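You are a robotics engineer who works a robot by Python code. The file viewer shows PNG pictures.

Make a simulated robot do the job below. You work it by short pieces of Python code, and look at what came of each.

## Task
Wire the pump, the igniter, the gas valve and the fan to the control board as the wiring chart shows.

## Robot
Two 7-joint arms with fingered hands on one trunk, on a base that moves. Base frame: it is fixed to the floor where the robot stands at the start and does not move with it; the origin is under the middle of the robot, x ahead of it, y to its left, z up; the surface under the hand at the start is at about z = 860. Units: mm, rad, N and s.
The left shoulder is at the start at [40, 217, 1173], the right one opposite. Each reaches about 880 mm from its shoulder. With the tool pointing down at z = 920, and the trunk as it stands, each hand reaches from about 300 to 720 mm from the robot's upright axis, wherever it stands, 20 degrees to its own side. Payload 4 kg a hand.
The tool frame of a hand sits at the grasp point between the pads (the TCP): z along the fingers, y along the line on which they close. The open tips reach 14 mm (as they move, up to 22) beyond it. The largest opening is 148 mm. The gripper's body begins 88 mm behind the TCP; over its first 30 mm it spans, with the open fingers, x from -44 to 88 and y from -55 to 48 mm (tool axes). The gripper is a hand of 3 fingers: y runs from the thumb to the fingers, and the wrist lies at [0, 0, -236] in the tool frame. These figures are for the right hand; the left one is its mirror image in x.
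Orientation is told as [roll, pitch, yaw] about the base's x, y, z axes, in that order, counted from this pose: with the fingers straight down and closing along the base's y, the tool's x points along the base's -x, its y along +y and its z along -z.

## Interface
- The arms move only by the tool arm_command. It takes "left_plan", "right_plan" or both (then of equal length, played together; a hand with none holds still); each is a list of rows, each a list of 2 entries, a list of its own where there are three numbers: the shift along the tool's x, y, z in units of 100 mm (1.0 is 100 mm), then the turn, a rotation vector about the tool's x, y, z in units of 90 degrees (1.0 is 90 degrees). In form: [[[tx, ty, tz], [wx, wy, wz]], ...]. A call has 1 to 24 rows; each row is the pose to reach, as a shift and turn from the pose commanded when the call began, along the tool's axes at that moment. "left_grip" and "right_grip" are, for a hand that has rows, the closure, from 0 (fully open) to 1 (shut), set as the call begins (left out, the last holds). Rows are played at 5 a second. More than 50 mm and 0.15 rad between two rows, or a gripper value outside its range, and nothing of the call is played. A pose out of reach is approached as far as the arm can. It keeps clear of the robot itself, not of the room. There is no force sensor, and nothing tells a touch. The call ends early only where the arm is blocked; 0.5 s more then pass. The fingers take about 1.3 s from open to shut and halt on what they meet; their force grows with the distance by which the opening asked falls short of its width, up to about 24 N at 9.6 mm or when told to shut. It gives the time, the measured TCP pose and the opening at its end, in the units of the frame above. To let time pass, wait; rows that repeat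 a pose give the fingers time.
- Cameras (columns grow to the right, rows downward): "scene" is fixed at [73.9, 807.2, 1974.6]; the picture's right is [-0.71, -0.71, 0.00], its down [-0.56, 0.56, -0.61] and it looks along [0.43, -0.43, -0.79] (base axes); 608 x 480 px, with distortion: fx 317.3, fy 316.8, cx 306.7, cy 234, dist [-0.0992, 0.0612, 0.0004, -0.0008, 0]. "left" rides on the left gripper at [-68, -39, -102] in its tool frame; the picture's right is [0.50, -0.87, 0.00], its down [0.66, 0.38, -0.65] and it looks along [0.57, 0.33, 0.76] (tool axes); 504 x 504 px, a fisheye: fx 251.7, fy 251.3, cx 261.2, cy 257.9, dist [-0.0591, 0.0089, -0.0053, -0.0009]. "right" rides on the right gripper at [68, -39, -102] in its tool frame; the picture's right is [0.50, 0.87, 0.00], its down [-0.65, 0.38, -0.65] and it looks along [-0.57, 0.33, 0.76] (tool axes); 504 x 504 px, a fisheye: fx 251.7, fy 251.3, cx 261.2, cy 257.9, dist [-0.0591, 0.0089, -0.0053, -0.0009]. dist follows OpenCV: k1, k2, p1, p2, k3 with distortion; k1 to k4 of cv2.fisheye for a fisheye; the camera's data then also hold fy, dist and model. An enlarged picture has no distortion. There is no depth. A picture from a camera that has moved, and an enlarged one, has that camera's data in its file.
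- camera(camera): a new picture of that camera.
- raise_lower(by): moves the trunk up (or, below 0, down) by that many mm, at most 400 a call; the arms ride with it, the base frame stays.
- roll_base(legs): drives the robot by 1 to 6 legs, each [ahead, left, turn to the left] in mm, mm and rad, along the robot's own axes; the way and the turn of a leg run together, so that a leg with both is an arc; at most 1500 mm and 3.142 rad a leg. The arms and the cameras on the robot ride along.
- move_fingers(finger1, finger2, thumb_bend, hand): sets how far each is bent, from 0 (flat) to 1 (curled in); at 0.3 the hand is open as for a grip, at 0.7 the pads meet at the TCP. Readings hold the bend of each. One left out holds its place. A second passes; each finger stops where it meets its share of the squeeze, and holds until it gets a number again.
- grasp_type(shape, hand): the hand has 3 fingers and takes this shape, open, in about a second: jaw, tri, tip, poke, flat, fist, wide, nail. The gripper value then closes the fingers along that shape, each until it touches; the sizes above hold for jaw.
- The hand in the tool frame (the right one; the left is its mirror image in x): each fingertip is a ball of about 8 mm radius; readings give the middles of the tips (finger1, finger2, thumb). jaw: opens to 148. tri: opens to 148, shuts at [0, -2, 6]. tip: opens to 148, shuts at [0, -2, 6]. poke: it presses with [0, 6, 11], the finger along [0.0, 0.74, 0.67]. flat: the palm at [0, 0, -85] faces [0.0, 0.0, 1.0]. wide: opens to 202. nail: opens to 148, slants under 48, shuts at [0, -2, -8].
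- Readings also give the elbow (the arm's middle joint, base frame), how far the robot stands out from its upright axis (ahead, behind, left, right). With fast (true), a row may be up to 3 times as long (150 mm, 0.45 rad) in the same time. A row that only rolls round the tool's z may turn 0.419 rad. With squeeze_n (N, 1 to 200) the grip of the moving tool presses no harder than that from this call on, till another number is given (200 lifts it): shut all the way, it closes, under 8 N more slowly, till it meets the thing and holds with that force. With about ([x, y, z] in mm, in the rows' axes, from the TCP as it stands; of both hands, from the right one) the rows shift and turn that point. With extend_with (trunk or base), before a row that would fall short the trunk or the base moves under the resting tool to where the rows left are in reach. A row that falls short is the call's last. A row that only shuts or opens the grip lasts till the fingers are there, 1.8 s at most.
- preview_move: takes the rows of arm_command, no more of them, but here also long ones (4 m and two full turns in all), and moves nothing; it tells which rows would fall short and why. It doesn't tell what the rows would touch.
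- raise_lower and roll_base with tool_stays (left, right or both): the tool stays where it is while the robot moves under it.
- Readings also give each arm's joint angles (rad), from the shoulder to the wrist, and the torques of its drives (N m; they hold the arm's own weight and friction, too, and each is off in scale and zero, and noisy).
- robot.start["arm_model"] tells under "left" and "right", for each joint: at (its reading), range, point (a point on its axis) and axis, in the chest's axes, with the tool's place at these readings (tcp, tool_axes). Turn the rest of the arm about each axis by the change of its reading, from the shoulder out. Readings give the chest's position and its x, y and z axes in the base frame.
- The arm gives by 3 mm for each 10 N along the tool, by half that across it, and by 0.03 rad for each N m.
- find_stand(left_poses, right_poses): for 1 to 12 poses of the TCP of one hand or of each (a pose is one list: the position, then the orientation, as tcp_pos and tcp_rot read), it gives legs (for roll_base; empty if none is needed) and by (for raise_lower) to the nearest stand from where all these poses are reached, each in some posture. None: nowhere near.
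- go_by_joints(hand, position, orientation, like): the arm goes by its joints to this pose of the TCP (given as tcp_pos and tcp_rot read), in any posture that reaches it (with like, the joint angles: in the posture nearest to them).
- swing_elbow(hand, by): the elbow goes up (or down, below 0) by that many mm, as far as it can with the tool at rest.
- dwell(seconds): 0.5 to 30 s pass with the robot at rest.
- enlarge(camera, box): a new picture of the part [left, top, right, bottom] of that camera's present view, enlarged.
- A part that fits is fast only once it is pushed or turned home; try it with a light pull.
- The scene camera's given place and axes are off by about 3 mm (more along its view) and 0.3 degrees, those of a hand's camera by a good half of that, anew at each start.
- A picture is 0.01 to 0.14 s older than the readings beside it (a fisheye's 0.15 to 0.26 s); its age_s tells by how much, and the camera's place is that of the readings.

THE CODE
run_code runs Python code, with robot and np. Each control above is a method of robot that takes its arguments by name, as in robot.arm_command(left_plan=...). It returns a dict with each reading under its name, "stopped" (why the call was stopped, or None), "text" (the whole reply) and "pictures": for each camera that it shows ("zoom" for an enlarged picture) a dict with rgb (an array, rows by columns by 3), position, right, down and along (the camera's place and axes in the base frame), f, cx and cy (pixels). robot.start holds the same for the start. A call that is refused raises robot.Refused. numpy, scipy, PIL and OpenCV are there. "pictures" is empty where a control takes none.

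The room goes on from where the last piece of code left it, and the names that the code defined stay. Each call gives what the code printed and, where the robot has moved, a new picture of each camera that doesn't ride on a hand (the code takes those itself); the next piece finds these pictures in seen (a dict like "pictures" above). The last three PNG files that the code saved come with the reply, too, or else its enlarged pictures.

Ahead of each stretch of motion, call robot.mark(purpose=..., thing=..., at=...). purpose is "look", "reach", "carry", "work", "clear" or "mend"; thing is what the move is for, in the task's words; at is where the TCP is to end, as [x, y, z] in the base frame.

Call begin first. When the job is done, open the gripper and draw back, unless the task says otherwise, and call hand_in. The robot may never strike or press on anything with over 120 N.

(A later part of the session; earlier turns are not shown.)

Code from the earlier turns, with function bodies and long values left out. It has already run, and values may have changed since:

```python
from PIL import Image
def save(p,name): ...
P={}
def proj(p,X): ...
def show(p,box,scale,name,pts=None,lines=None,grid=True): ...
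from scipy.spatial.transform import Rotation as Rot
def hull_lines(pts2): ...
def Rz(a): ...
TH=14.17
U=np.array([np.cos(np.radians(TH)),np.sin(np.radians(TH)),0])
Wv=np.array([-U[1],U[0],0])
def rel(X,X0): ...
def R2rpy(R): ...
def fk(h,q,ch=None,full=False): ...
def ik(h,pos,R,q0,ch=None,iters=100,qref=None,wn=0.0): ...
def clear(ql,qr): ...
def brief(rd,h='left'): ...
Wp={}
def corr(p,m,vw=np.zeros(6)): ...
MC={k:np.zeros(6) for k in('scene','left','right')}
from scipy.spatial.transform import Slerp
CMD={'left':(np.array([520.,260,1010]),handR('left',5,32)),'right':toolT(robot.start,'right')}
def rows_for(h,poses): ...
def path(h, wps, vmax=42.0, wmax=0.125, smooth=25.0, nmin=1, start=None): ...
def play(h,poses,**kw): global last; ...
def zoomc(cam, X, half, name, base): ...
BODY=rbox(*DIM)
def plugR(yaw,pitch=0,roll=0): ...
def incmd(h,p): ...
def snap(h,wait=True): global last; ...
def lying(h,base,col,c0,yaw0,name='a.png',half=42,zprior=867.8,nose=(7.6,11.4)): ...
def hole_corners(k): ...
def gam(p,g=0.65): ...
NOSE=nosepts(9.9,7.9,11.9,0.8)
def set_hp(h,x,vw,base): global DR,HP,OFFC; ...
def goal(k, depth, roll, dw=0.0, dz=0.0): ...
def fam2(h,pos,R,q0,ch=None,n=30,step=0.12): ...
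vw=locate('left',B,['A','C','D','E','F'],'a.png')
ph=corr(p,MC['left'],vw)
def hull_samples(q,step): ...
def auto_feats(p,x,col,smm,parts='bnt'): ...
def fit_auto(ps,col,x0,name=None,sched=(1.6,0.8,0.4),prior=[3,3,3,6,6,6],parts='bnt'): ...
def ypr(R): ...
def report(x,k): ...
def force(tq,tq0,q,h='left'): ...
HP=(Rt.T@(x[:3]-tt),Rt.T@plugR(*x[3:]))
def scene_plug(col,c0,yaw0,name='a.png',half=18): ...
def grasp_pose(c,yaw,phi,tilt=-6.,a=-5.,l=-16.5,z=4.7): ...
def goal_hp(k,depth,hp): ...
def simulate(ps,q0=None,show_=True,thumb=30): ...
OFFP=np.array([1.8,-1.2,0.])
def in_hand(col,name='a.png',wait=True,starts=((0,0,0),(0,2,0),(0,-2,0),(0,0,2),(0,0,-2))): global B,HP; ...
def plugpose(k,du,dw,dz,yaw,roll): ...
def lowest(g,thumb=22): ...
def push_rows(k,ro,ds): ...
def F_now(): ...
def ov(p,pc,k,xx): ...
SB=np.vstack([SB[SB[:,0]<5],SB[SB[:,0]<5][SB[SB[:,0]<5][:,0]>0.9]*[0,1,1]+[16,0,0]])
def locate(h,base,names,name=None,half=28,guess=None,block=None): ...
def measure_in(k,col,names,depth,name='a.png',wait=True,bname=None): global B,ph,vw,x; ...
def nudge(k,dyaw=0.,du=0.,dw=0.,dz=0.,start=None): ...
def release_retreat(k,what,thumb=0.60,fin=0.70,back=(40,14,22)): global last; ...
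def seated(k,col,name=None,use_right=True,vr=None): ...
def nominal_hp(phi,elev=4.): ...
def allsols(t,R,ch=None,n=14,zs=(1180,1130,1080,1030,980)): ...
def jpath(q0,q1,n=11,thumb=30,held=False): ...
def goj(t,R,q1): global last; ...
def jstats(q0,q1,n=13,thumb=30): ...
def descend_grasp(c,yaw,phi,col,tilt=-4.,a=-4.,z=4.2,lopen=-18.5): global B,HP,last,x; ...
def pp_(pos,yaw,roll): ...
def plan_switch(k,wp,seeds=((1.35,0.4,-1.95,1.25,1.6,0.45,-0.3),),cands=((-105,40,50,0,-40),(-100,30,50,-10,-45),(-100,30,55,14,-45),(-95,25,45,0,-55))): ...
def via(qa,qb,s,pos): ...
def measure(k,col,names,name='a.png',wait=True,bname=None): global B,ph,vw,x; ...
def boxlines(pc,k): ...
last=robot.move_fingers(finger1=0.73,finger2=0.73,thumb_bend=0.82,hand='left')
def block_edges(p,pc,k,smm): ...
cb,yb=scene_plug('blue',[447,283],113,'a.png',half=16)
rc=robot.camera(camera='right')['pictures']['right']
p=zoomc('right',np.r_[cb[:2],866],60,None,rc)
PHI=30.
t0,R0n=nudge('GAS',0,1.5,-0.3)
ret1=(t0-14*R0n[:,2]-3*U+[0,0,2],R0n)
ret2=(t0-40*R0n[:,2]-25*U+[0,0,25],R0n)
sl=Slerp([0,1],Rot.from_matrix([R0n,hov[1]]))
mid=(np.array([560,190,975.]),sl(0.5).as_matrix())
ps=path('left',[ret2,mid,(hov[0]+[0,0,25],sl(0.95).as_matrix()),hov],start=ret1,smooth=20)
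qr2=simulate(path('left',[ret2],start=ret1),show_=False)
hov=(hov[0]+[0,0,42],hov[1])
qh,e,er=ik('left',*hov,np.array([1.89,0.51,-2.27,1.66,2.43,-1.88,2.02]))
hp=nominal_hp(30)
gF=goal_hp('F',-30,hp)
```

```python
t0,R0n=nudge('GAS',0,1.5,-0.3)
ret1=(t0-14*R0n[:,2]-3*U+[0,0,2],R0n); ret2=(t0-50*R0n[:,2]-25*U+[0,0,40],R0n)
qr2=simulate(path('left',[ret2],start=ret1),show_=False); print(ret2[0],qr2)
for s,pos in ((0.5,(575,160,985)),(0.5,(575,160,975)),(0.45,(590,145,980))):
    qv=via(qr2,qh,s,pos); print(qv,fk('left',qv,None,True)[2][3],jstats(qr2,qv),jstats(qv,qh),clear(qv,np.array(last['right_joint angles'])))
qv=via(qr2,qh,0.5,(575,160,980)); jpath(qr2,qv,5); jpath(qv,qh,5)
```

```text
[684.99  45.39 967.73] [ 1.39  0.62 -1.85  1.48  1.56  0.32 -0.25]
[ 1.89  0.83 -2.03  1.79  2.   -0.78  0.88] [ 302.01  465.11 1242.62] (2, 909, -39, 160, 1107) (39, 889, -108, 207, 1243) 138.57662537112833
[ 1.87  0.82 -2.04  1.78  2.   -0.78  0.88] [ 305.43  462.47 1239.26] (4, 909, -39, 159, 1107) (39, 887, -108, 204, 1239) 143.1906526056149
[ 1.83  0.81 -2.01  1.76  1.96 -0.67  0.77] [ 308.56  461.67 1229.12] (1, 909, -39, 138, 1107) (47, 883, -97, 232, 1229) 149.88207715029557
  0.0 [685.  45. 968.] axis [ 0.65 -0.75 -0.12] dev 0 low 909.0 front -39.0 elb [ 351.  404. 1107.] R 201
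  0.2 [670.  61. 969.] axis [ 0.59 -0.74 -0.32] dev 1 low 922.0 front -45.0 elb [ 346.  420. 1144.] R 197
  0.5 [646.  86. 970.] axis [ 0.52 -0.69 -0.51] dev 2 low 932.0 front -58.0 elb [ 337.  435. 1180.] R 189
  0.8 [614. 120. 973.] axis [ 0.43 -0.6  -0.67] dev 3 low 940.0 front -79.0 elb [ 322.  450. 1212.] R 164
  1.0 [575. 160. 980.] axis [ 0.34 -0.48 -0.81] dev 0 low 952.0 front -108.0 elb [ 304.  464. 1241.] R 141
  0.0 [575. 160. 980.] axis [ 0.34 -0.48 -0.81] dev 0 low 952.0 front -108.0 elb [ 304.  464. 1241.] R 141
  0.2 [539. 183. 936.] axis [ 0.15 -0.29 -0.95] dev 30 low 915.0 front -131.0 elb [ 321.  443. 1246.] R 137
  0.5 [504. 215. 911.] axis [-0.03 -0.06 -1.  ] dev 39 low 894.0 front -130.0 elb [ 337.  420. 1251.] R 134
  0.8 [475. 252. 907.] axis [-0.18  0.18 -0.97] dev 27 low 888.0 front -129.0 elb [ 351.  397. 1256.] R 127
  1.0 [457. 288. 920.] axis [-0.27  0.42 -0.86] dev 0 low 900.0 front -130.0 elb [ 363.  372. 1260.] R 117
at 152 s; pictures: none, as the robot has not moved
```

```python
rows,ret2=release_retreat('GAS','blue plug in the gas valve',thumb=0.585,fin=0.69,back=(50,25,40))
# the hand sits 4 mm low on this plug: rise as the fingers leave it
rows=[(t+[0,0,2.5],R) for t,R in rows]
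mid=((rows[-1][0]+ret2[0])/2+[0,0,-4],ret2[1])
play('left',rows+[mid,ret2]); brief(last)
hov=grasp_pose(cb+OFFP,yb,PHI,-4); hov=(hov[0]+[0,0,46],hov[1])
qh,e,er=ik('left',*hov,np.array([1.89,0.51,-2.27,1.66,2.43,-1.88,2.02]))
q0=np.array(last['left_joint angles']); qv=via(q0,qh,0.52,(567,170,998)); print(jstats(q0,qv),jstats(qv,qh))
B=robot.camera(camera='left')['pictures']['left']; save(B,'a.png')
```

```text
released [[-7.6, 4.8, 5.5], [6.0, 5.9, 4.9], [-0.7, -30.8, 6.9]] [ 2.72 -0.6  -0.72]
None t 155.5 [684.5, 45.3, 968.0] [1.446, -0.007, -2.422] q [1.408, 0.616, -1.878, 1.496, 1.621, 0.339, -0.309] elb [346.4, 401.4, 1114.6] tips [[-8.9, 6.6, 4.5], [8.0, 5.0, 5.9], [0.4, -30.3, 5.7]] tq [20.36, 0.25, 7.35, 0.16, -0.19, 0.79, -0.06] chest [5.3, 0.6, 1173.0]
(1, 912, -43, 174, 1113) (36, 897, -114, 196, 1255)
at 155 s; pictures: scene, a.png
```

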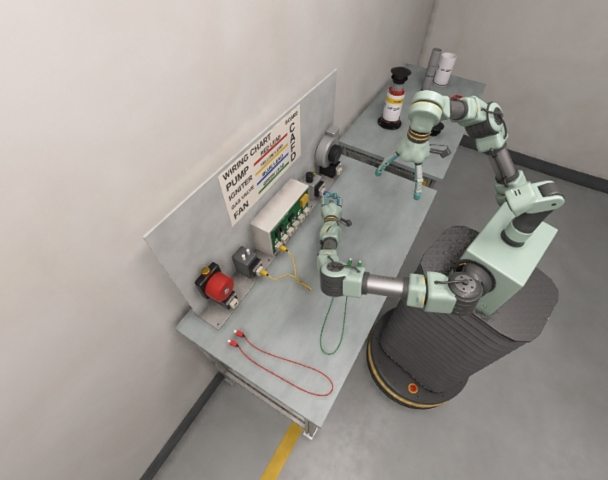

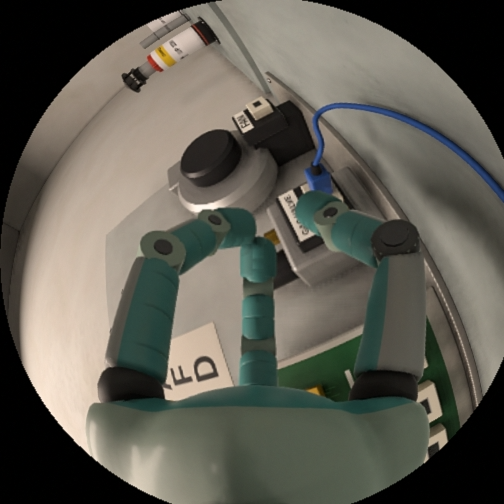

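```python
robot.mark(purpose='reach',thing='second plug of the blue lead',at=list(map(float,grasp_pose(cb+OFFP,yb,PHI,-4)[0])))
tv,Rv=fk('left',qv); goj(tv,Rv,qv); goj(*hov,qh)
last=robot.move_fingers(finger1=0.705,finger2=0.705,thumb_bend=0.572,hand='left'); brief(last)
B=snap('left',False); c,yaw=lying('left',B,'blue',cb+OFFP,yb,nose=(8,12)); print(c,yaw,'offset',c-cb)
save(B,'b.png')
rc=robot.camera(camera='right')['pictures']['right']; vr=locate('right',rc,['B','C','D','E','F'],half=20)
Image.fromarray(seated('GAS','blue',vr=vr)).save('c.png')
```

```text
None t 158.6 [567.3, 168.7, 998.2] [0.45, -0.429, -1.825] q [1.958, 0.833, -2.077, 1.812, 2.053, -0.812, 0.909] elb [289.5, 469.1, 1260.5] tips [[-7.4, 4.6, 4.9], [8.0, 5.0, 5.9], [0.4, -30.3, 5.7]] tq [16.31, -4.34, 7.35, -1.87, 0.08, 0.49, -0.13] chest [5.2, 1.0, 1173.0]
None t 160.8 [456.8, 287.4, 923.0] [-0.081, 0.52, -1.154] q [1.929, 0.492, -2.302, 1.672, 2.457, -1.862, 2.009] elb [360.2, 371.1, 1270.9] tips [[-7.4, 4.6, 4.9], [8.0, 5.0, 5.9], [0.4, -30.3, 5.7]] tq [18.67, -2.75, 5.37, -2.29, 0.03, -0.39, -0.08] chest [4.8, 2.3, 1171.7]
None t 161.6 [456.8, 287.2, 922.8] [-0.083, 0.522, -1.156] q [1.929, 0.492, -2.302, 1.672, 2.457, -1.862, 2.007] elb [358.6, 372.7, 1266.8] tips [[-8.0, 5.1, 6.7], [7.9, 4.2, 6.4], [-0.1, -32.6, 5.9]] tq [19.45, -1.97, 5.68, -2.18, -0.09, -0.29, -0.14] chest [4.8, 2.3, 1171.7]
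fit [442.36 292.82 866.83 115.59   0.     0.  ] sd [0.05 0.19 0.16 0.16] n 268 inl 170 med 0.33
[442.49 292.32 867.31] 115.59364089550648 offset [ 2.04  1.98 -0.37]
locate [-1.39  0.99 -0.25  0.95  0.5   0.42] sd [1.08 1.08 1.05 1.58 1.66 1.54] {'B': 0, 'C': 0, 'D': 17, 'E': 48, 'F': 48} block 0 med 0.43
GAS depth,yaw,pitch,w,z [10.02 -0.51 -3.54  0.05 -0.34] sd [0.1  0.39 0.68 0.1  0.16]
at 162 s; pictures: scene, a.png, b.png, c.png
```

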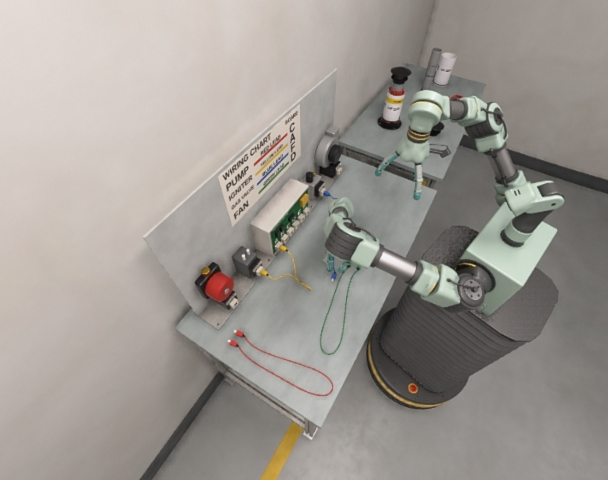

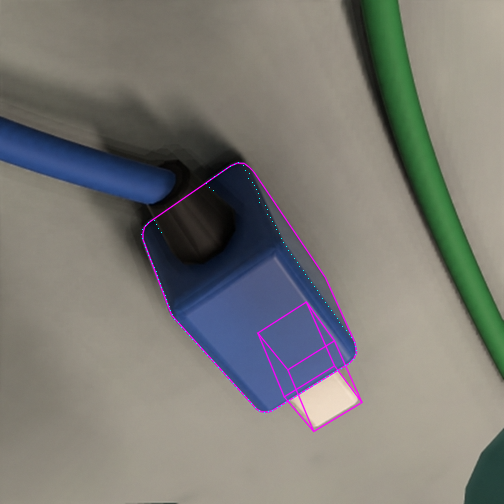

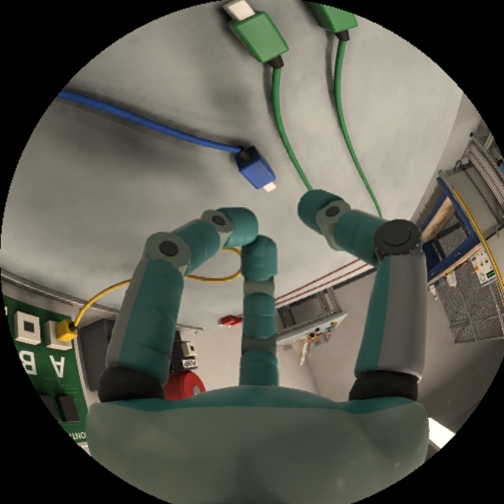

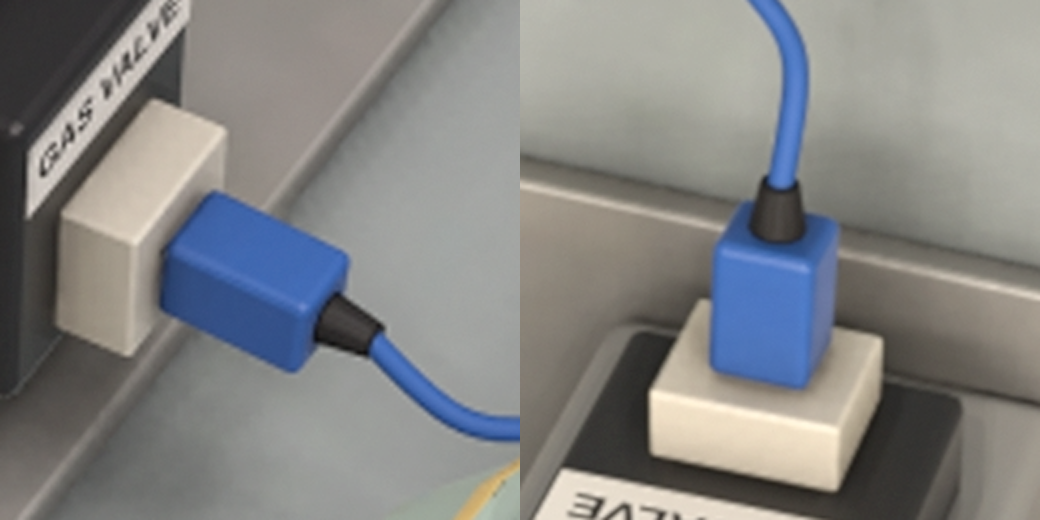

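```python
p=incmd('left',P['lastzoom'])
def bp(p,u,v,z):
    d=p['along']+p['right']*(u-p['cx'])/p['f']+p['down']*(v-p['cy'])/p['f']; return p['position']+d*(z-p['position'][2])/d[2]
for uv in ((380,10),(395,100),(440,220),(495,345)): print(((bp(p,*uv,861.7)-c)@Rz(yaw)).round(1))
for uv in ((160,187),(80,160),(5,135)): print('blue',((bp(p,*uv,865)-c)@Rz(yaw)).round(1))
t,R=grasp_pose(c,yaw,30,-4,-4,-18.5,4.2); print(((np.array(last['left_fingertips'])@R.T+t-c)@Rz(yaw)).round(1))
t,R=grasp_pose(c,yaw,30,-4,-4,-16.8,4.2); print(((np.array(last['left_fingertips'])@R.T+t-c)@Rz(yaw)).round(1))
Image.fromarray(gam(P['lastzoom'],0.5)['rgb']).save('a.png')
```

```text
[-19.6  28.9  -5.6]
[-8.1 26.2 -5.6]
[13.2 24.7 -5.6]
[43.3 23.6 -5.6]
blue [-20.   -1.2  -2.3]
blue [-29.   -6.3  -2.3]
blue [-36.8 -10.7  -2.3]
[[-10.5 -19.5  -0.6]
 [  3.1 -19.1   7.7]
 [ -4.1  17.8   6.7]]
[[-10.5 -17.8  -0.6]
 [  3.1 -17.4   7.7]
 [ -4.1  19.5   6.7]]
at 162 s; pictures: a.png
```

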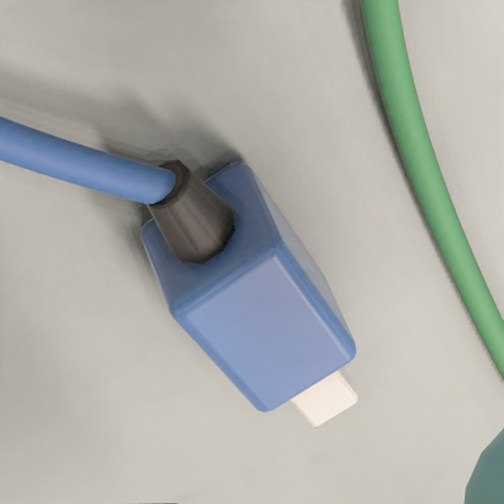

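```python
descend_grasp(c,yaw,30,'blue',a=-5.,z=3.8)
x=in_hand('blue'); print(x)
```

```text
None t 163.0 [457.8, 289.7, 877.6] [-0.085, 0.52, -1.163] q [1.796, 0.51, -2.248, 1.642, 2.346, -1.848, 2.025] elb [365.2, 374.9, 1227.6] tips [[-6.0, 3.9, 6.1], [7.9, 4.2, 6.4], [-0.1, -32.6, 5.9]] tq [17.83, -2.31, 5.63, -1.72, 0.0, 0.0, -0.19] chest [5.1, 1.9, 1172.7]
None t 164.1 [457.8, 289.9, 877.1] [-0.085, 0.52, -1.163] q [1.794, 0.51, -2.248, 1.642, 2.346, -1.848, 2.025] elb [365.2, 374.9, 1227.6] tips [[-5.9, 5.5, 4.5], [5.9, 6.6, 4.9], [-0.7, -20.0, 7.8]] tq [18.59, -1.93, 5.47, -1.5, -0.02, -0.14, -0.12] chest [5.2, 2.0, 1172.6]
fit [449.15 294.18 867.97 112.09   0.4   -0.88] sd [0.1  0.32 0.18 0.19 0.16 0.42] sh [] n 173 med 0.43 out 4
   pts [82, 31, 60]
HP [ 1.37 -5.95 11.12] hand axis in plug frame [ 0.5   0.1  -0.86]
tips in plug frame [[-8.9, -12.1, 1.0], [1.6, -13.1, 6.6], [-4.3, 13.6, 3.0]]
[449.15 294.18 867.97 112.09   0.4   -0.88]
at 165 s; pictures: scene, a.png
```

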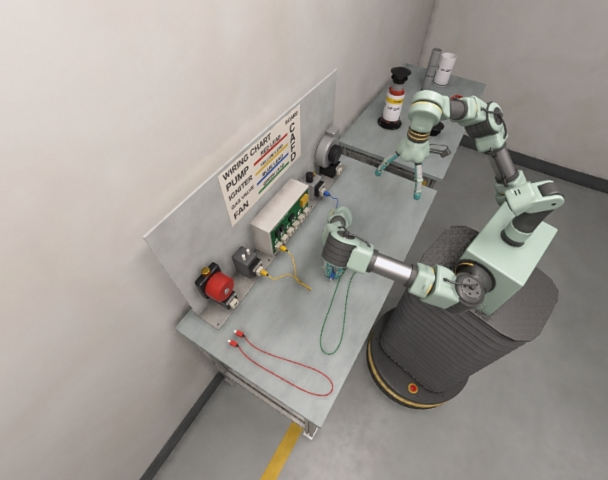

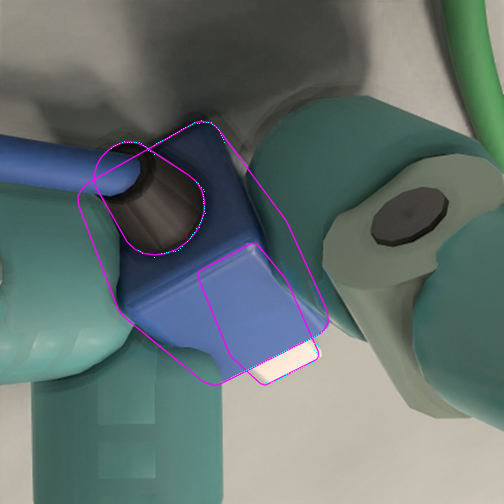

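```python
OFFC=np.array([1.8,-0.8,1.6]); DR=np.eye(3)
g_pre=plugpose('F',-62,3,14,TH,-90)
qF,e,er=ik('left',*g_pre,np.array([1.45,0.76,-2.1,1.5,1.45,0.68,-0.3])); print(qF,e,fk('left',qF,None,True)[2][3])
t,R=CMD['left']
l1=(t+[0,0,25],R); l2=pp_((480,268,955),100,-6)
ps=path('left',[l1,l2],smooth=12); ql=simulate(ps)
for s,pos in ((0.5,(575,205,995)),(0.45,(565,210,1000))):
    qv=via(ql,qF,s,pos); print(qv,fk('left',qv,None,True)[2][3],jstats(ql,qv),jstats(qv,qF))
qv=via(ql,qF,0.48,(570,208,992)); jpath(ql,qv,5); jpath(qv,qF,6)
print(lowest(goal('F',-18,-90)))
```

```text
[ 1.48  0.76 -2.15  1.54  1.39  0.63 -0.18] 2.120965858946498e-06 [ 320.73  450.51 1130.38]
[459. 290. 893.] [ 1.83  0.51 -2.25  1.64  2.37 -1.87  2.02] 0.0 elb [ 366.  374. 1238.] low 873.0 front -130.0
[468. 281. 923.] [ 1.89  0.49 -2.24  1.67  2.39 -1.91  2.01] 0.0 elb [ 365.  367. 1259.] low 904.0 front -137.0
[481. 269. 950.] [ 1.94  0.46 -2.22  1.69  2.39 -1.94  1.99] 0.0 elb [ 364.  357. 1278.] low 931.0 front -146.0
[487. 263. 964.] [ 1.96  0.45 -2.21  1.7   2.38 -1.95  1.97] 0.0 elb [ 363.  352. 1286.] low 945.0 front -151.0
[ 2.    0.91 -2.17  1.85  1.89 -0.66  0.9 ] [ 271.14  489.65 1258.43] (37, 922, -102, 142, 1258) (11, 877, -40, 123, 1130)
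[ 2.04  0.89 -2.18  1.86  1.94 -0.79  1.  ] [ 272.79  483.85 1271.39] (28, 931, -111, 123, 1271) (11, 877, -40, 136, 1130)
  0.0 [487. 263. 964.] axis [-0.1   0.49 -0.87] dev 0 low 945.0 front -151.0 elb [ 363.  352. 1286.] R 68
  0.2 [496. 249. 946.] axis [-0.05  0.25 -0.97] dev 23 low 927.0 front -144.0 elb [ 346.  390. 1283.] R 90
  0.5 [516. 231. 943.] axis [ 0.07 -0.   -1.  ] dev 34 low 924.0 front -142.0 elb [ 324.  425. 1278.] R 111
  0.8 [543. 216. 958.] axis [ 0.24 -0.23 -0.94] dev 27 low 935.0 front -129.0 elb [ 300.  458. 1271.] R 130
  1.0 [570. 208. 992.] axis [ 0.42 -0.43 -0.8 ] dev 0 low 963.0 front -106.0 elb [ 273.  487. 1262.] R 152
  0.0 [570. 208. 992.] axis [ 0.42 -0.43 -0.8 ] dev 0 low 963.0 front -106.0 elb [ 273.  487. 1262.] R 152
  0.2 [602. 186. 978.] axis [ 0.5  -0.53 -0.69] dev 5 low 945.0 front -80.0 elb [ 288.  480. 1240.] R 180
  0.4 [628. 168. 965.] axis [ 0.57 -0.6  -0.56] dev 8 low 929.0 front -59.0 elb [ 300.  473. 1215.] R 211
  0.6 [647. 155. 955.] axis [ 0.63 -0.66 -0.42] dev 9 low 916.0 front -46.0 elb [ 310.  466. 1188.] R 211
  0.8 [657. 147. 946.] axis [ 0.67 -0.69 -0.26] dev 7 low 896.0 front -40.0 elb [ 317.  458. 1160.] R 213
  1.0 [658. 144. 937.] axis [ 0.7  -0.71 -0.1 ] dev 0 low 877.0 front -42.0 elb [ 321.  451. 1130.] R 216
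([(41, 866.8), (42, 866.8), (40, 870.0), (43, 870.3)], 'wrist', np.float64(887.8))
at 165 s; pictures: none, as the robot has not moved
```

```python
robot.mark(purpose='carry',thing='second blue plug to socket F of the control board',at=list(map(float,goal('F',-3,-90)[0])))
play('left',ps); brief(last)
q0=np.array(last['left_joint angles']); qv=via(q0,qF,0.48,(570,208,992)); print(jstats(q0,qv),jstats(qv,qF))
tv,Rv=fk('left',qv); goj(tv,Rv,qv); goj(*g_pre,qF)
x=in_hand('blue'); print(x); save(B,'b.png')
rc=robot.camera(camera='right')['pictures']['right']; save(zoomc('right',Wp['F']-100*U-40*Wv,90,None,rc),'c.png')
```

```text
None t 166.0 [486.6, 262.1, 964.7] [0.023, 0.524, -1.321] q [1.969, 0.447, -2.203, 1.712, 2.391, -1.958, 1.99] elb [358.2, 353.7, 1288.6] tips [[-5.9, 5.5, 4.5], [5.9, 6.6, 4.9], [-0.7, -20.0, 7.8]] tq [19.82, -2.59, 5.57, -1.93, -0.09, -0.47, -0.16] chest [5.2, 1.9, 1173.0]
(34, 926, -106, 133, 1263) (9, 878, -40, 126, 1131)
None t 168.6 [570.8, 206.0, 993.0] [0.518, -0.388, -1.777] q [1.99, 0.909, -2.133, 1.868, 1.883, -0.759, 0.993] elb [269.9, 489.7, 1259.4] tips [[-5.9, 5.5, 4.5], [5.9, 6.6, 4.9], [-0.7, -20.0, 7.8]] tq [16.34, -4.98, 7.05, -1.9, 0.01, 0.58, -0.13] chest [5.8, 2.7, 1170.6]
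Traceback (most recent call last):
  File "code123", line 4, in <module>
    tv,Rv=fk('left',qv); goj(tv,Rv,qv); goj(*g_pre,qF)
                                        ~~~^^^^^^^^^^^
  File "code88", line 9, in goj
    last=robot.go_by_joints(hand='left',position=list(map(float,t)),orientation=list(map(float,R2rpy(R))),like=list(map(float,q1)))
Refused: it found no way there; nothing moved
at 169 s; pictures: scene
```

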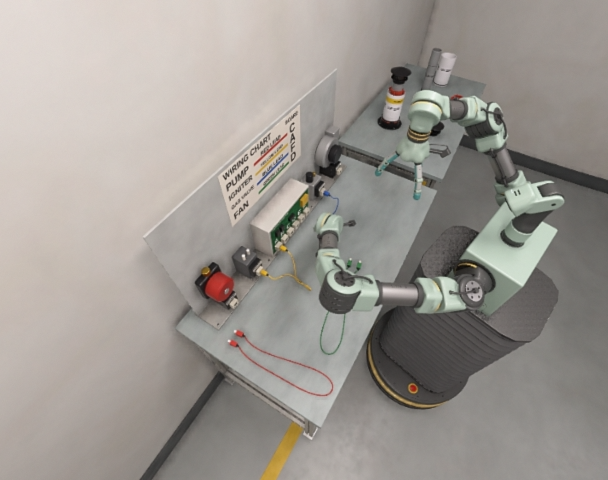

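```python
q0=np.array(last['left_joint angles'])
print(R2rpy(g_pre[1]), g_pre[0])
for du,dz,ro in ((-66,28,-86),(-75,40,-82),(-85,50,-75)):
    g_pre=plugpose('F',du,4,dz,TH+2,ro)
    qF,e,er=ik('left',*g_pre,np.array([1.5,0.76,-2.15,1.55,1.45,0.62,-0.2])); print(qF,e,jstats(q0,qF))
    try: goj(*g_pre,qF); break
    except robot.Refused as ex: print('refused',ex)
```

```text
[ 1.47 -0.01 -2.36] [658.16 143.6  936.84]
[ 1.54  0.79 -2.14  1.65  1.66  0.51 -0.41] 2.6256440490614614e-07 (16, 895, -47, 122, 1147)
refused it found no way there; nothing moved
[ 1.62  0.81 -2.18  1.73  1.88  0.44 -0.59] 1.1478530623191246e-05 (25, 911, -56, 122, 1168)
refused it found no way there; nothing moved
[ 1.81  0.76 -2.35  1.81  2.17  0.44 -0.8 ] 1.5345820449808918e-05 (36, 928, -66, 131, 1216)
refused it found no way there; nothing moved
at 169 s; pictures: scene
```

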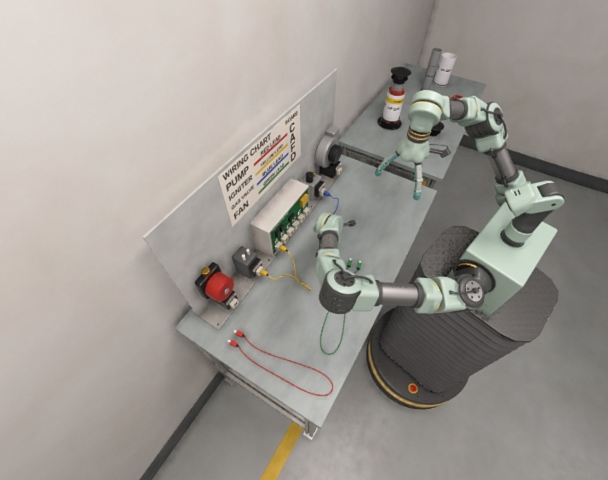

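```python
B=robot.camera(camera='left')['pictures']['left']; save(B,'a.png')
rc=robot.camera(camera='right')['pictures']['right']; save(zoomc('right',np.array([580,200,920.]),110,None,rc),'b.png')
print(last['text'])
g_pre=plugpose('F',-62,3,14,TH,-90)
ps=path('left',[g_pre]); print(len(ps)); r=robot.preview_move(left_plan=rows_for('left',ps)); print(r['text'])
simulate(ps)
```

```text
time_s: 168.6
left_tcp_pos: [570.8, 206.0, 993.0]
left_tcp_rot: [0.518, -0.388, -1.777]
left_opening: 12.1
left_shape: fingers
left_bend: [0.7, 0.7, 0.65]
left_fingertips: [[-5.9, 5.5, 4.5], [5.9, 6.6, 4.9], [-0.7, -20.0, 7.8]]
left_joint angles: [1.99, 0.909, -2.133, 1.868, 1.883, -0.759, 0.993]
left_joint torques: [16.34, -4.98, 7.05, -1.9, 0.01, 0.58, -0.13]
left_elbow: [269.9, 489.7, 1259.4]
right_tcp_pos: [376.7, 74.9, 1307.2]
right_tcp_rot: [-0.002, 0.001, -0.001]
right_opening: 147.9
right_shape: jaw
right_bend: [0.3, 0.3, 0.3]
right_fingertips: [[70.6, 41.1, 5.5], [-71.5, 40.4, 5.9], [-0.3, -82.0, 6.3]]
right_joint angles: [2.407, -0.038, -1.557, 1.14, -1.674, 2.379, 1.986]
right_joint torques: [13.46, 4.76, 4.96, -4.01, 0.06, 0.07, 0.01]
right_elbow: [285.5, -174.1, 1442.5]
trunk travel left (down, up): [-344.0, 162.0]
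robot x, y, heading: [3.6, -3.2, -0.001]
stands out: [597.0, 276.0, 570.0, 276.0]
chest position: [5.8, 2.7, 1170.6]
chest axes: [[1.0, 0.0, -0.0042], [0.0, 1.0, -0.0018], [0.0042, 0.0018, 1.0]]
11
every row is in reach
left fingertips at the last pose, as now bent (base frame): [[658.0, 135.0, 942.0], [666.0, 144.0, 942.0], [662.0, 139.0, 916.0]]
[574. 205. 990.] [ 1.96  0.92 -2.12  1.87  1.83 -0.71  0.97] 0.0 elb [ 273.  492. 1249.] low 960.0 front -104.0
[581. 200. 985.] [ 1.92  0.93 -2.11  1.89  1.68 -0.62  0.98] 0.0 elb [ 273.  494. 1239.] low 953.0 front -99.0
[591. 193. 979.] [ 1.86  0.94 -2.09  1.9   1.47 -0.51  1.01] 0.0 elb [ 273.  497. 1225.] low 945.0 front -93.0
[600. 186. 973.] [ 1.78  0.95 -2.04  1.9   1.24 -0.43  1.07] 0.0 elb [ 274.  499. 1205.] low 937.0 front -86.0
[609. 179. 967.] [ 1.66  0.96 -1.95  1.88  1.01 -0.36  1.12] 0.0 elb [ 274.  501. 1179.] low 930.0 front -78.0
[619. 172. 961.] [ 1.51  0.97 -1.82  1.85  0.81 -0.3   1.14] 0.0 elb [ 273.  501. 1149.] low 923.0 front -71.0
[628. 166. 956.] [ 1.36  0.96 -1.68  1.81  0.62 -0.23  1.13] 0.0 elb [ 272.  498. 1118.] low 913.0 front -64.0
[638. 159. 950.] [ 1.21  0.93 -1.54  1.74  0.46 -0.14  1.09] 0.0 elb [ 270.  492. 1086.] low 901.0 front -57.0
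[647. 152. 944.] [ 1.08  0.89 -1.41  1.66  0.33 -0.03  1.02] 0.0 elb [ 268.  482. 1055.] low 890.0 front -50.0
[654. 146. 939.] [ 0.99  0.84 -1.31  1.59  0.24  0.08  0.94] 0.0 elb [ 268.  471. 1032.] low 882.0 front -45.0
[658. 144. 937.] [ 0.95  0.82 -1.27  1.54  0.2   0.14  0.89] 0.0 elb [ 268.  464. 1022.] low 877.0 front -42.0
at 169 s; pictures: scene, a.png, b.png
```

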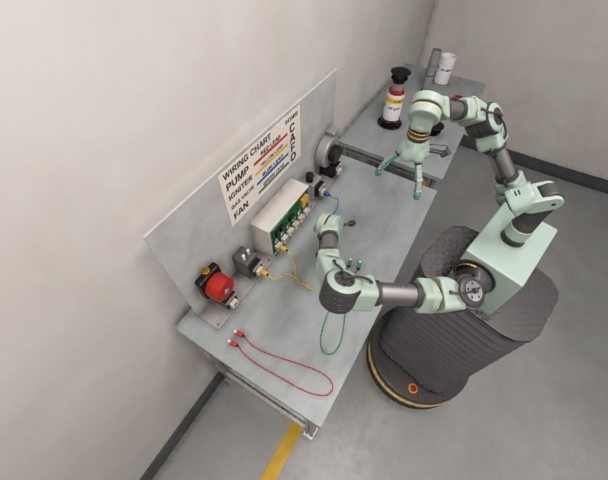

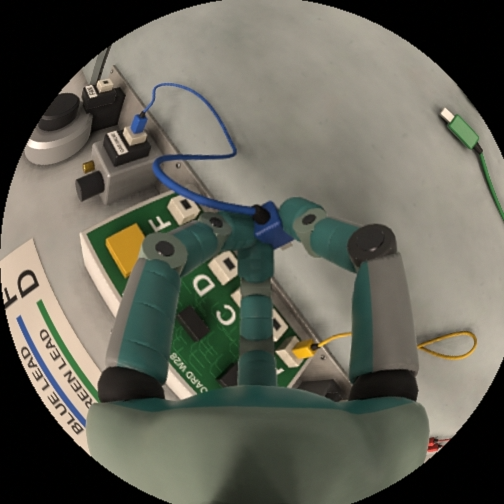

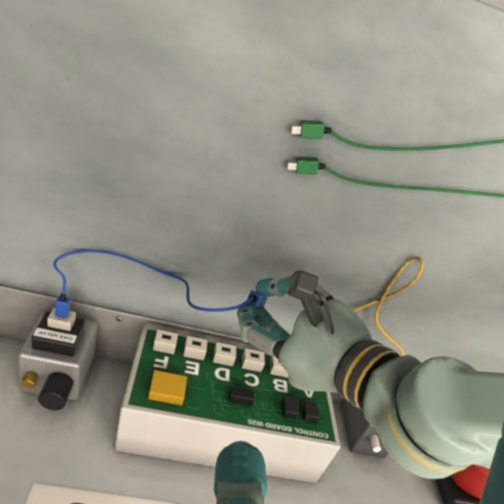

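```python
q0=np.array(last['left_joint angles']); done=False
g_pre=plugpose('F',-62,3,16,TH,-90)
Fm=np.array(fam2('left',*g_pre,np.array([1.48,0.76,-2.15,1.54,1.39,0.63,-0.18]),n=14,step=0.2)); el=np.array([fk('left',q,None,True)[2][3][2] for q in Fm])
for z in (1100,1075,1150,1055,1175):
    q=Fm[np.argmin(abs(el-z)+1e3*(Fm[:,5]<0.25))]; st=jstats(q0,q); print(q,st)
    if st[1]<874: continue
    try: goj(*g_pre,q); done=True; break
    except robot.Refused as ex: print('refused',ex)
print(done)
```

```text
[ 1.33  0.82 -1.87  1.55  1.29  0.44 -0.11] (13, 879, -41, 129, 1097)
refused it found no way there; nothing moved
[ 1.25  0.83 -1.74  1.55  1.21  0.36 -0.04] (16, 879, -41, 132, 1081)
None t 171.9 [659.1, 142.7, 939.5] [1.466, -0.011, -2.369] q [1.225, 0.838, -1.707, 1.553, 1.183, 0.333, -0.019] elb [286.0, 469.6, 1081.1] tips [[-5.8, 5.3, 5.0], [5.1, 5.6, 4.6], [0.3, -21.1, 7.8]] tq [16.82, 2.42, 7.1, 0.85, -0.13, 0.95, -0.05] chest [5.9, 2.6, 1170.8]
True
at 172 s; pictures: scene
```

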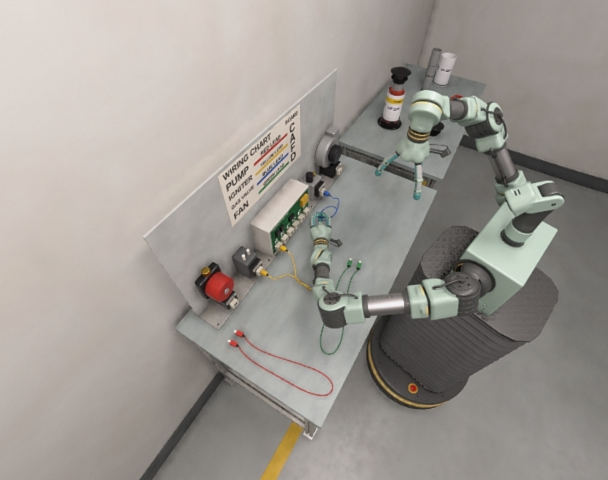

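```python
x=in_hand('blue'); print(x); save(B,'b.png')
x=measure('F','blue',['F','E','GAS'],wait=False)
rc=robot.camera(camera='right')['pictures']['right']; save(zoomc('right',Wp['F']-100*U-10*Wv,90,None,rc),'c.png')
```

```text
fit [668.78 136.12 931.64  15.34  -0.53 -91.06] sd [0.63 0.15 0.09 0.21 0.16 0.65] sh [] n 144 med 0.57 out 4
   pts [38, 32, 74]
HP [ 2.4  -5.81 13.47] hand axis in plug frame [ 0.48  0.12 -0.87]
tips in plug frame [[-10.5, -12.2, 2.2], [-1.1, -12.4, 7.8], [-5.6, 14.4, 5.5]]
[668.78 136.12 931.64  15.34  -0.53 -91.06]
locate [-2.8   0.91 -2.33  2.23  1.3  -0.77] sd [0.36 0.38 0.38 1.85 1.95 1.84] {'F': 0, 'E': 48, 'GAS': 5} block 59 med 0.12
fit [666.35 136.77 929.    15.31  -0.77 -91.17] sd [0.64 0.15 0.1  0.21 0.23 0.63] sh [] n 145 med 0.57 out 11
   pts [43, 28, 74]
nose tip [-37.59   1.95  15.16] yaw 1.1 pitch -0.77 roll -91.17
true-cmd [-2.25  1.4  -2.47] plug in hand [ 2.36 -5.99 13.64] was [ 2.4  -5.81 13.47] tq [17.51, 2.31, 7.35, 0.99, -0.04, 0.81, -0.08] elbow [286.0, 469.6, 1081.1]
at 172 s; pictures: scene, b.png, a.png, c.png
```

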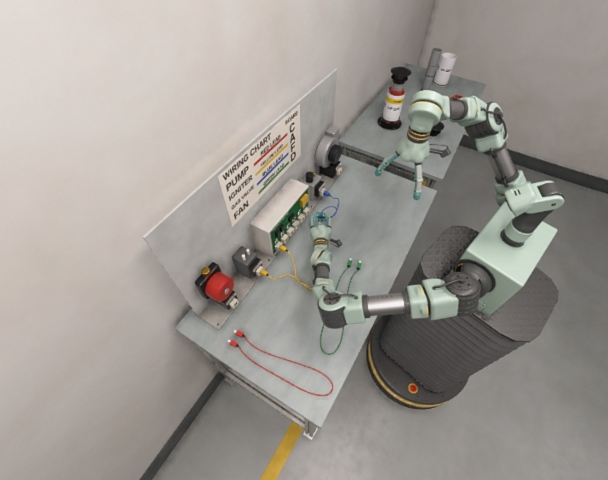

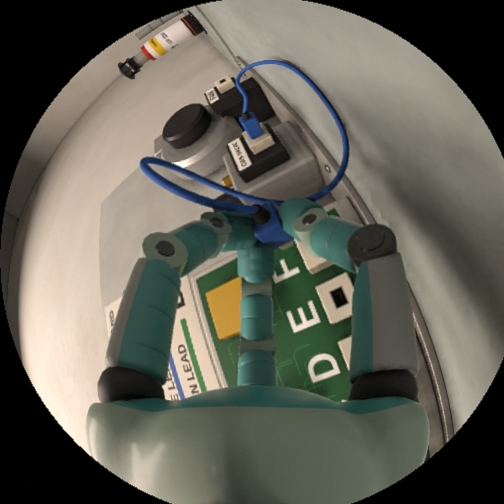

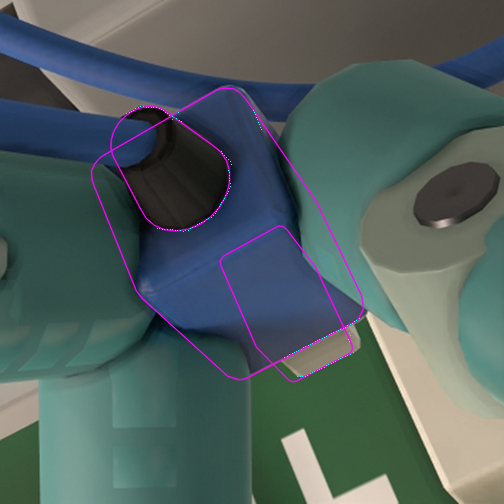

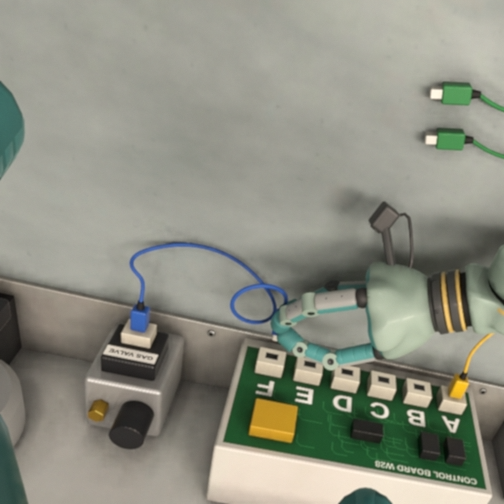

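```python
sc=robot.camera(camera='scene')['pictures']['scene']
X=np.array([665,110,925.])
ps_=zoomc('scene',X,30,None,sc); pr_=zoomc('right',X,30,None,rc); pl_=zoomc('left',X+[0,0,10],120,None,B)
show(gam(ps_,0.8),(0,0,608,480),1.5,'a.png'); show(gam(pr_,0.8),(0,0,504,504),1.5,'b.png'); show(gam(pl_,0.7),(0,0,504,504),1.5,'c.png')
```

```text
at 172 s; pictures: a.png, b.png, c.png
```

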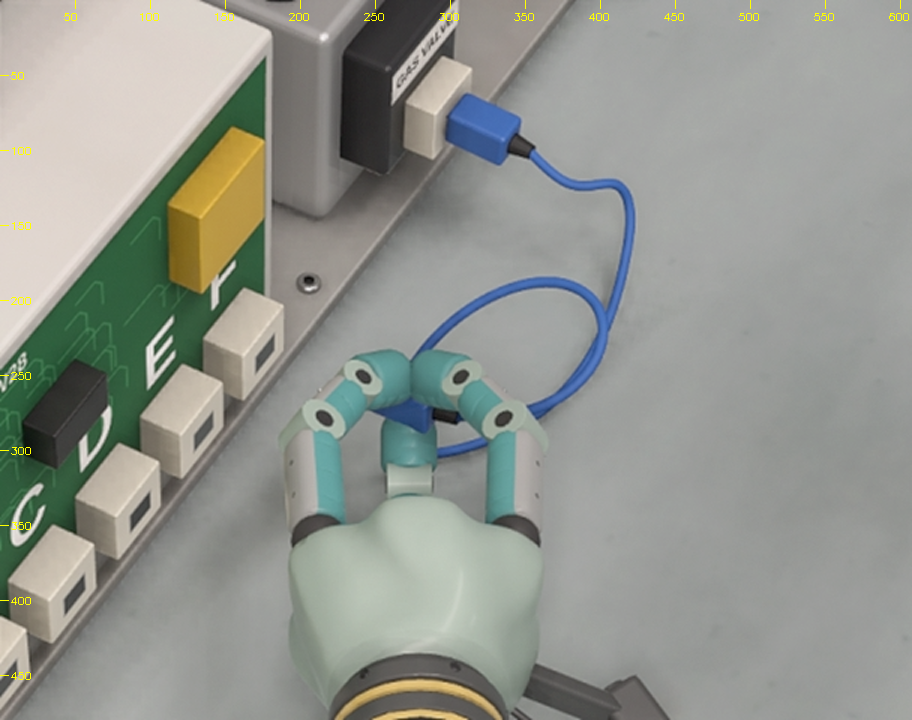

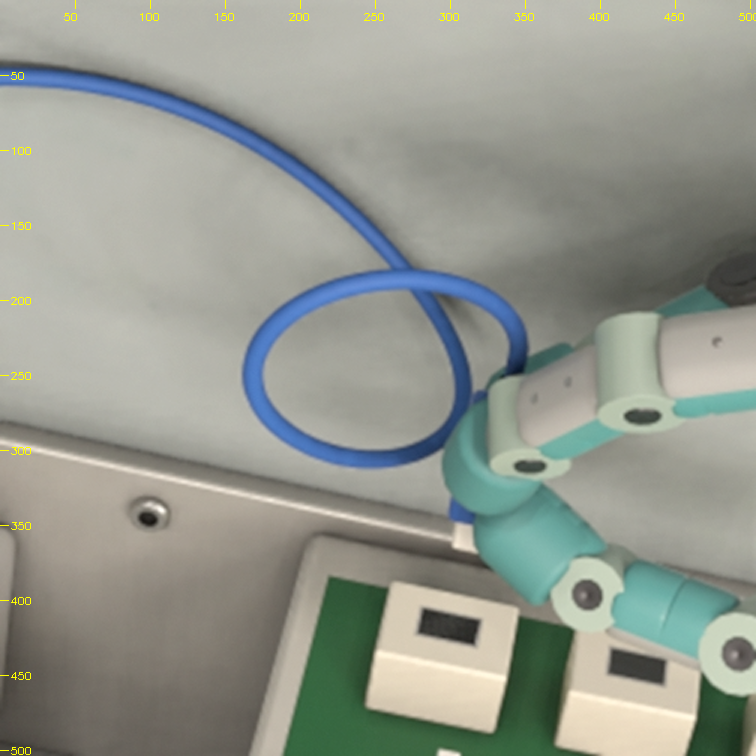

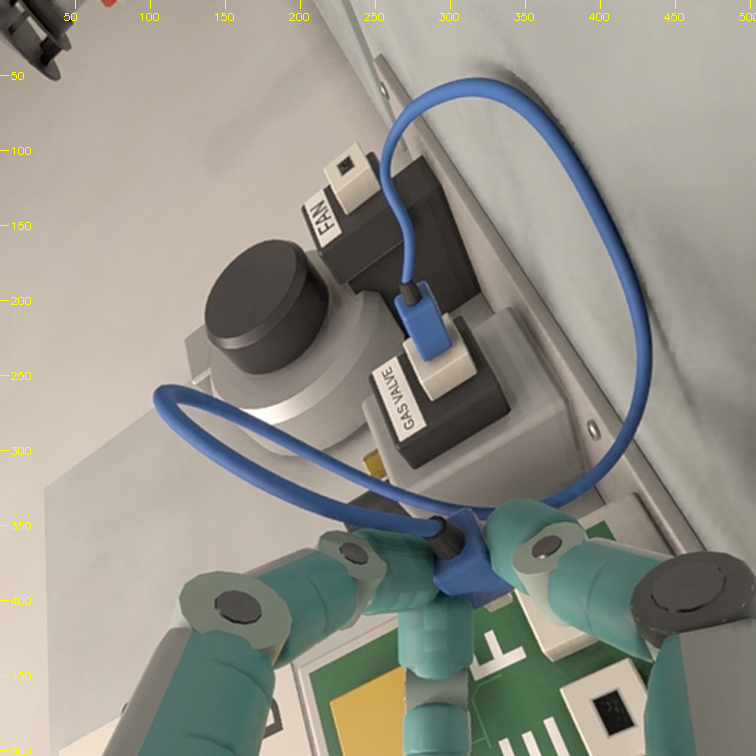

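```python
def ray(p,u,v):
    d=p['along']+p['right']*(u-p['cx'])/p['f']+p['down']*(v-p['cy'])/p['f']; return p['position'],d/np.linalg.norm(d)
def tri2(r1,r2):
    (a,d1),(b,d2)=r1,r2; s,t_=np.linalg.lstsq(np.c_[d1,-d2],b-a,rcond=None)[0]; A=a+s*d1; Bq=b+t_*d2; return (A+Bq)/2,np.linalg.norm(A-Bq)
from scipy.interpolate import splprep,splev
def curve(pts,n=300):
    tck,u=splprep(np.array(pts,float).T,s=0); return np.array(splev(np.linspace(0,1,n),tck)).T
pS=corr(ps_,MC['scene']); pR=corr(pr_,MC['right'],vr)
cR=curve([(345,240),(320,197),(270,185),(210,198),(172,235),(178,282),(235,305),(280,298),(307,262),(295,215),(265,172),(200,105),(100,60)])
for uv in [(350,272),(390,242),(402,210),(370,188),(330,195),(300,215),(278,238),(295,302),(330,293),(405,220),(420,150)]:
    T=[tri2(ray(pS,*uv),ray(pR,*q)) for q in cR]; d=np.array([t[1] for t in T]); I=[i for i in range(1,len(d)-1) if d[i]<d[i-1] and d[i]<d[i+1] and d[i]<4]
    print(uv,[(i,rel(T[i][0],x[:3]).round().tolist()) for i in I])
```

```text
(350, 272) [(9, [-47.0, -4.0, 16.0]), (33, [-40.0, -19.0, -3.0]), (217, [-35.0, -30.0, -17.0])]
(390, 242) [(1, [-69.0, -1.0, 57.0]), (44, [-58.0, -26.0, 26.0]), (202, [-61.0, -20.0, 33.0])]
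(402, 210) [(68, [-57.0, -40.0, 38.0]), (172, [-70.0, -10.0, 74.0])]
(370, 188) [(96, [-33.0, -49.0, 33.0]), (141, [-45.0, -22.0, 65.0])]
(330, 195) [(108, [-11.0, -47.0, 16.0]), (124, [-16.0, -36.0, 30.0])]
(300, 215) [(101, [10.0, -52.0, -17.0]), (134, [-2.0, -29.0, 12.0])]
(278, 238) [(92, [25.0, -56.0, -50.0]), (147, [6.0, -20.0, -3.0])]
(295, 302) [(8, [-15.0, -3.0, -27.0]), (35, [-6.0, -22.0, -52.0]), (215, [-2.0, -30.0, -64.0])]
(330, 293) [(20, [-32.0, -9.0, -14.0]), (240, [-16.0, -46.0, -64.0]), (287, [3.0, -86.0, -116.0])]
(405, 220) [(59, [-62.0, -35.0, 38.0]), (183, [-72.0, -12.0, 65.0])]
(420, 150) [(116, [-65.0, -37.0, 91.0])]
at 172 s; pictures: none, as the robot has not moved
```

```python
set_hp('left',x,vw,B); HP=(np.array([1.7,-5.9,11.9]),HP[1])
g=goal('F',-10,-90); g1=goal('F',-26,-90,0,2)
ps=path('left',[g1,g],vmax=14,smooth=5); simulate(ps)
play('left',ps); brief(last)
x=measure('F','blue',['E'],bname='b.png')
```

```text
[662. 144. 935.] [ 1.25  0.82 -1.75  1.52  1.14  0.36  0.03] 0.0 elb [ 297.  464. 1080.] low 876.0 front -38.0
[671. 145. 928.] [ 1.29  0.79 -1.82  1.46  1.07  0.4   0.12] 0.0 elb [ 307.  456. 1086.] low 869.0 front -29.0
[682. 147. 925.] [ 1.32  0.76 -1.87  1.39  1.02  0.45  0.19] 0.0 elb [ 315.  448. 1091.] low 867.0 front -18.0
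[687. 148. 924.] [ 1.33  0.75 -1.89  1.36  0.99  0.47  0.21] 0.0 elb [ 319.  444. 1093.] low 866.0 front -12.0
None t 173.7 [687.5, 149.1, 925.7] [1.444, -0.014, -2.378] q [1.316, 0.756, -1.868, 1.384, 1.011, 0.449, 0.194] elb [315.9, 447.3, 1093.2] tips [[-5.8, 5.3, 5.0], [5.1, 5.6, 4.6], [0.3, -21.1, 7.8]] tq [19.18, 0.65, 7.03, -0.27, -0.03, 0.78, -0.06] chest [6.2, 2.6, 1170.8]
locate [-5.12  1.15 -2.14  2.24  1.27 -1.04] sd [0.46 0.34 0.32 1.83 1.95 1.95] {'E': 48} block 77 med 0.3
fit [690.59 140.65 914.    14.51   1.89 -89.1 ] sd [0.49 0.13 0.06 0.17 0.13 0.67] sh [] n 151 med 0.49 out 4
   pts [29, 43, 79]
nose tip [-13.14  -0.56  -0.91] yaw 0.3 pitch 1.89 roll -89.1
true-cmd [-6.44  1.65 -1.72] plug in hand [ 2.13 -6.59 13.36] was [ 1.7 -5.9 11.9] tq [18.23, 0.92, 7.27, 0.23, 0.11, 0.77, -0.1] elbow [315.9, 447.3, 1093.2]
at 174 s; pictures: scene, b.png, a.png
```

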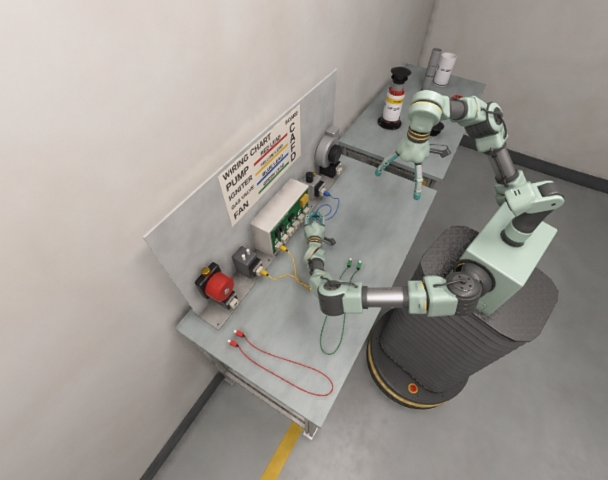

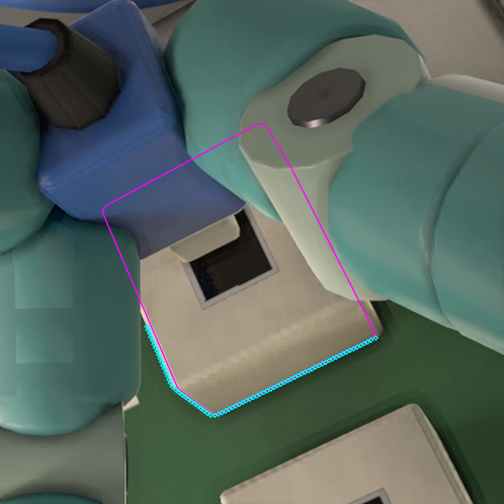

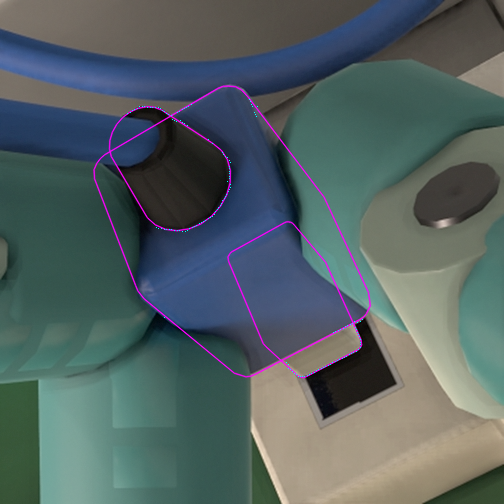

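```python
rc=robot.camera(camera='right')['pictures']['right']; vr=locate('right',rc,['A','B','C','D','E','F'][1:],half=20)
pr_=corr(zoomc('right',Wp['F']-15*U,14,None,rc),MC['right'],vr)
sc=robot.camera(camera='scene')['pictures']['scene']; pS=corr(zoomc('scene',Wp['F']-20*U,13,None,sc),MC['scene'])
def ov(p,x,k,name,sc_=1.6,g=0.8):
    Rp=plugR(*x[3:]); L=hull_lines(proj(p,BODY@Rp.T+x[:3]))+hull_lines(proj(p,NOSE@Rp.T+x[:3]))+hull_lines(proj(p,SB@Rz(TH).T+Wp[k]))+hull_lines(proj(p,hole_corners(k)))
    H_,W_=p['rgb'].shape[:2]; return show(gam(p,g),(0,0,W_,H_),sc_,name,lines=L,grid=False)
ov(pr_,x,'F','a.png'); ov(pS,x,'F','b.png')
xs=fit_auto([ph,pr_,pS],'blue',x,None,sched=(1,0.5,0.3)); report(xs,'F')
```

```text
locate [-1.3   1.42 -0.57  1.37  0.63 -0.39] sd [0.95 1.03 0.82 1.32 1.65 1.17] {'B': 48, 'C': 48, 'D': 0, 'E': 0, 'F': 31} block 0 med 0.31
fit [690.8  140.59 914.43  14.49   0.44 -89.87] sd [0.28 0.08 0.05 0.13 0.17 0.56] sh [ 0.04  0.03  0.04 -0.06] n 154 med 0.48 out 8
   pts [30, 31, 77, 3, 5, 8]
nose tip [-12.95  -0.67   0.1 ] yaw 0.28 pitch 0.44 roll -89.87
at 174 s; pictures: a.png, b.png
```

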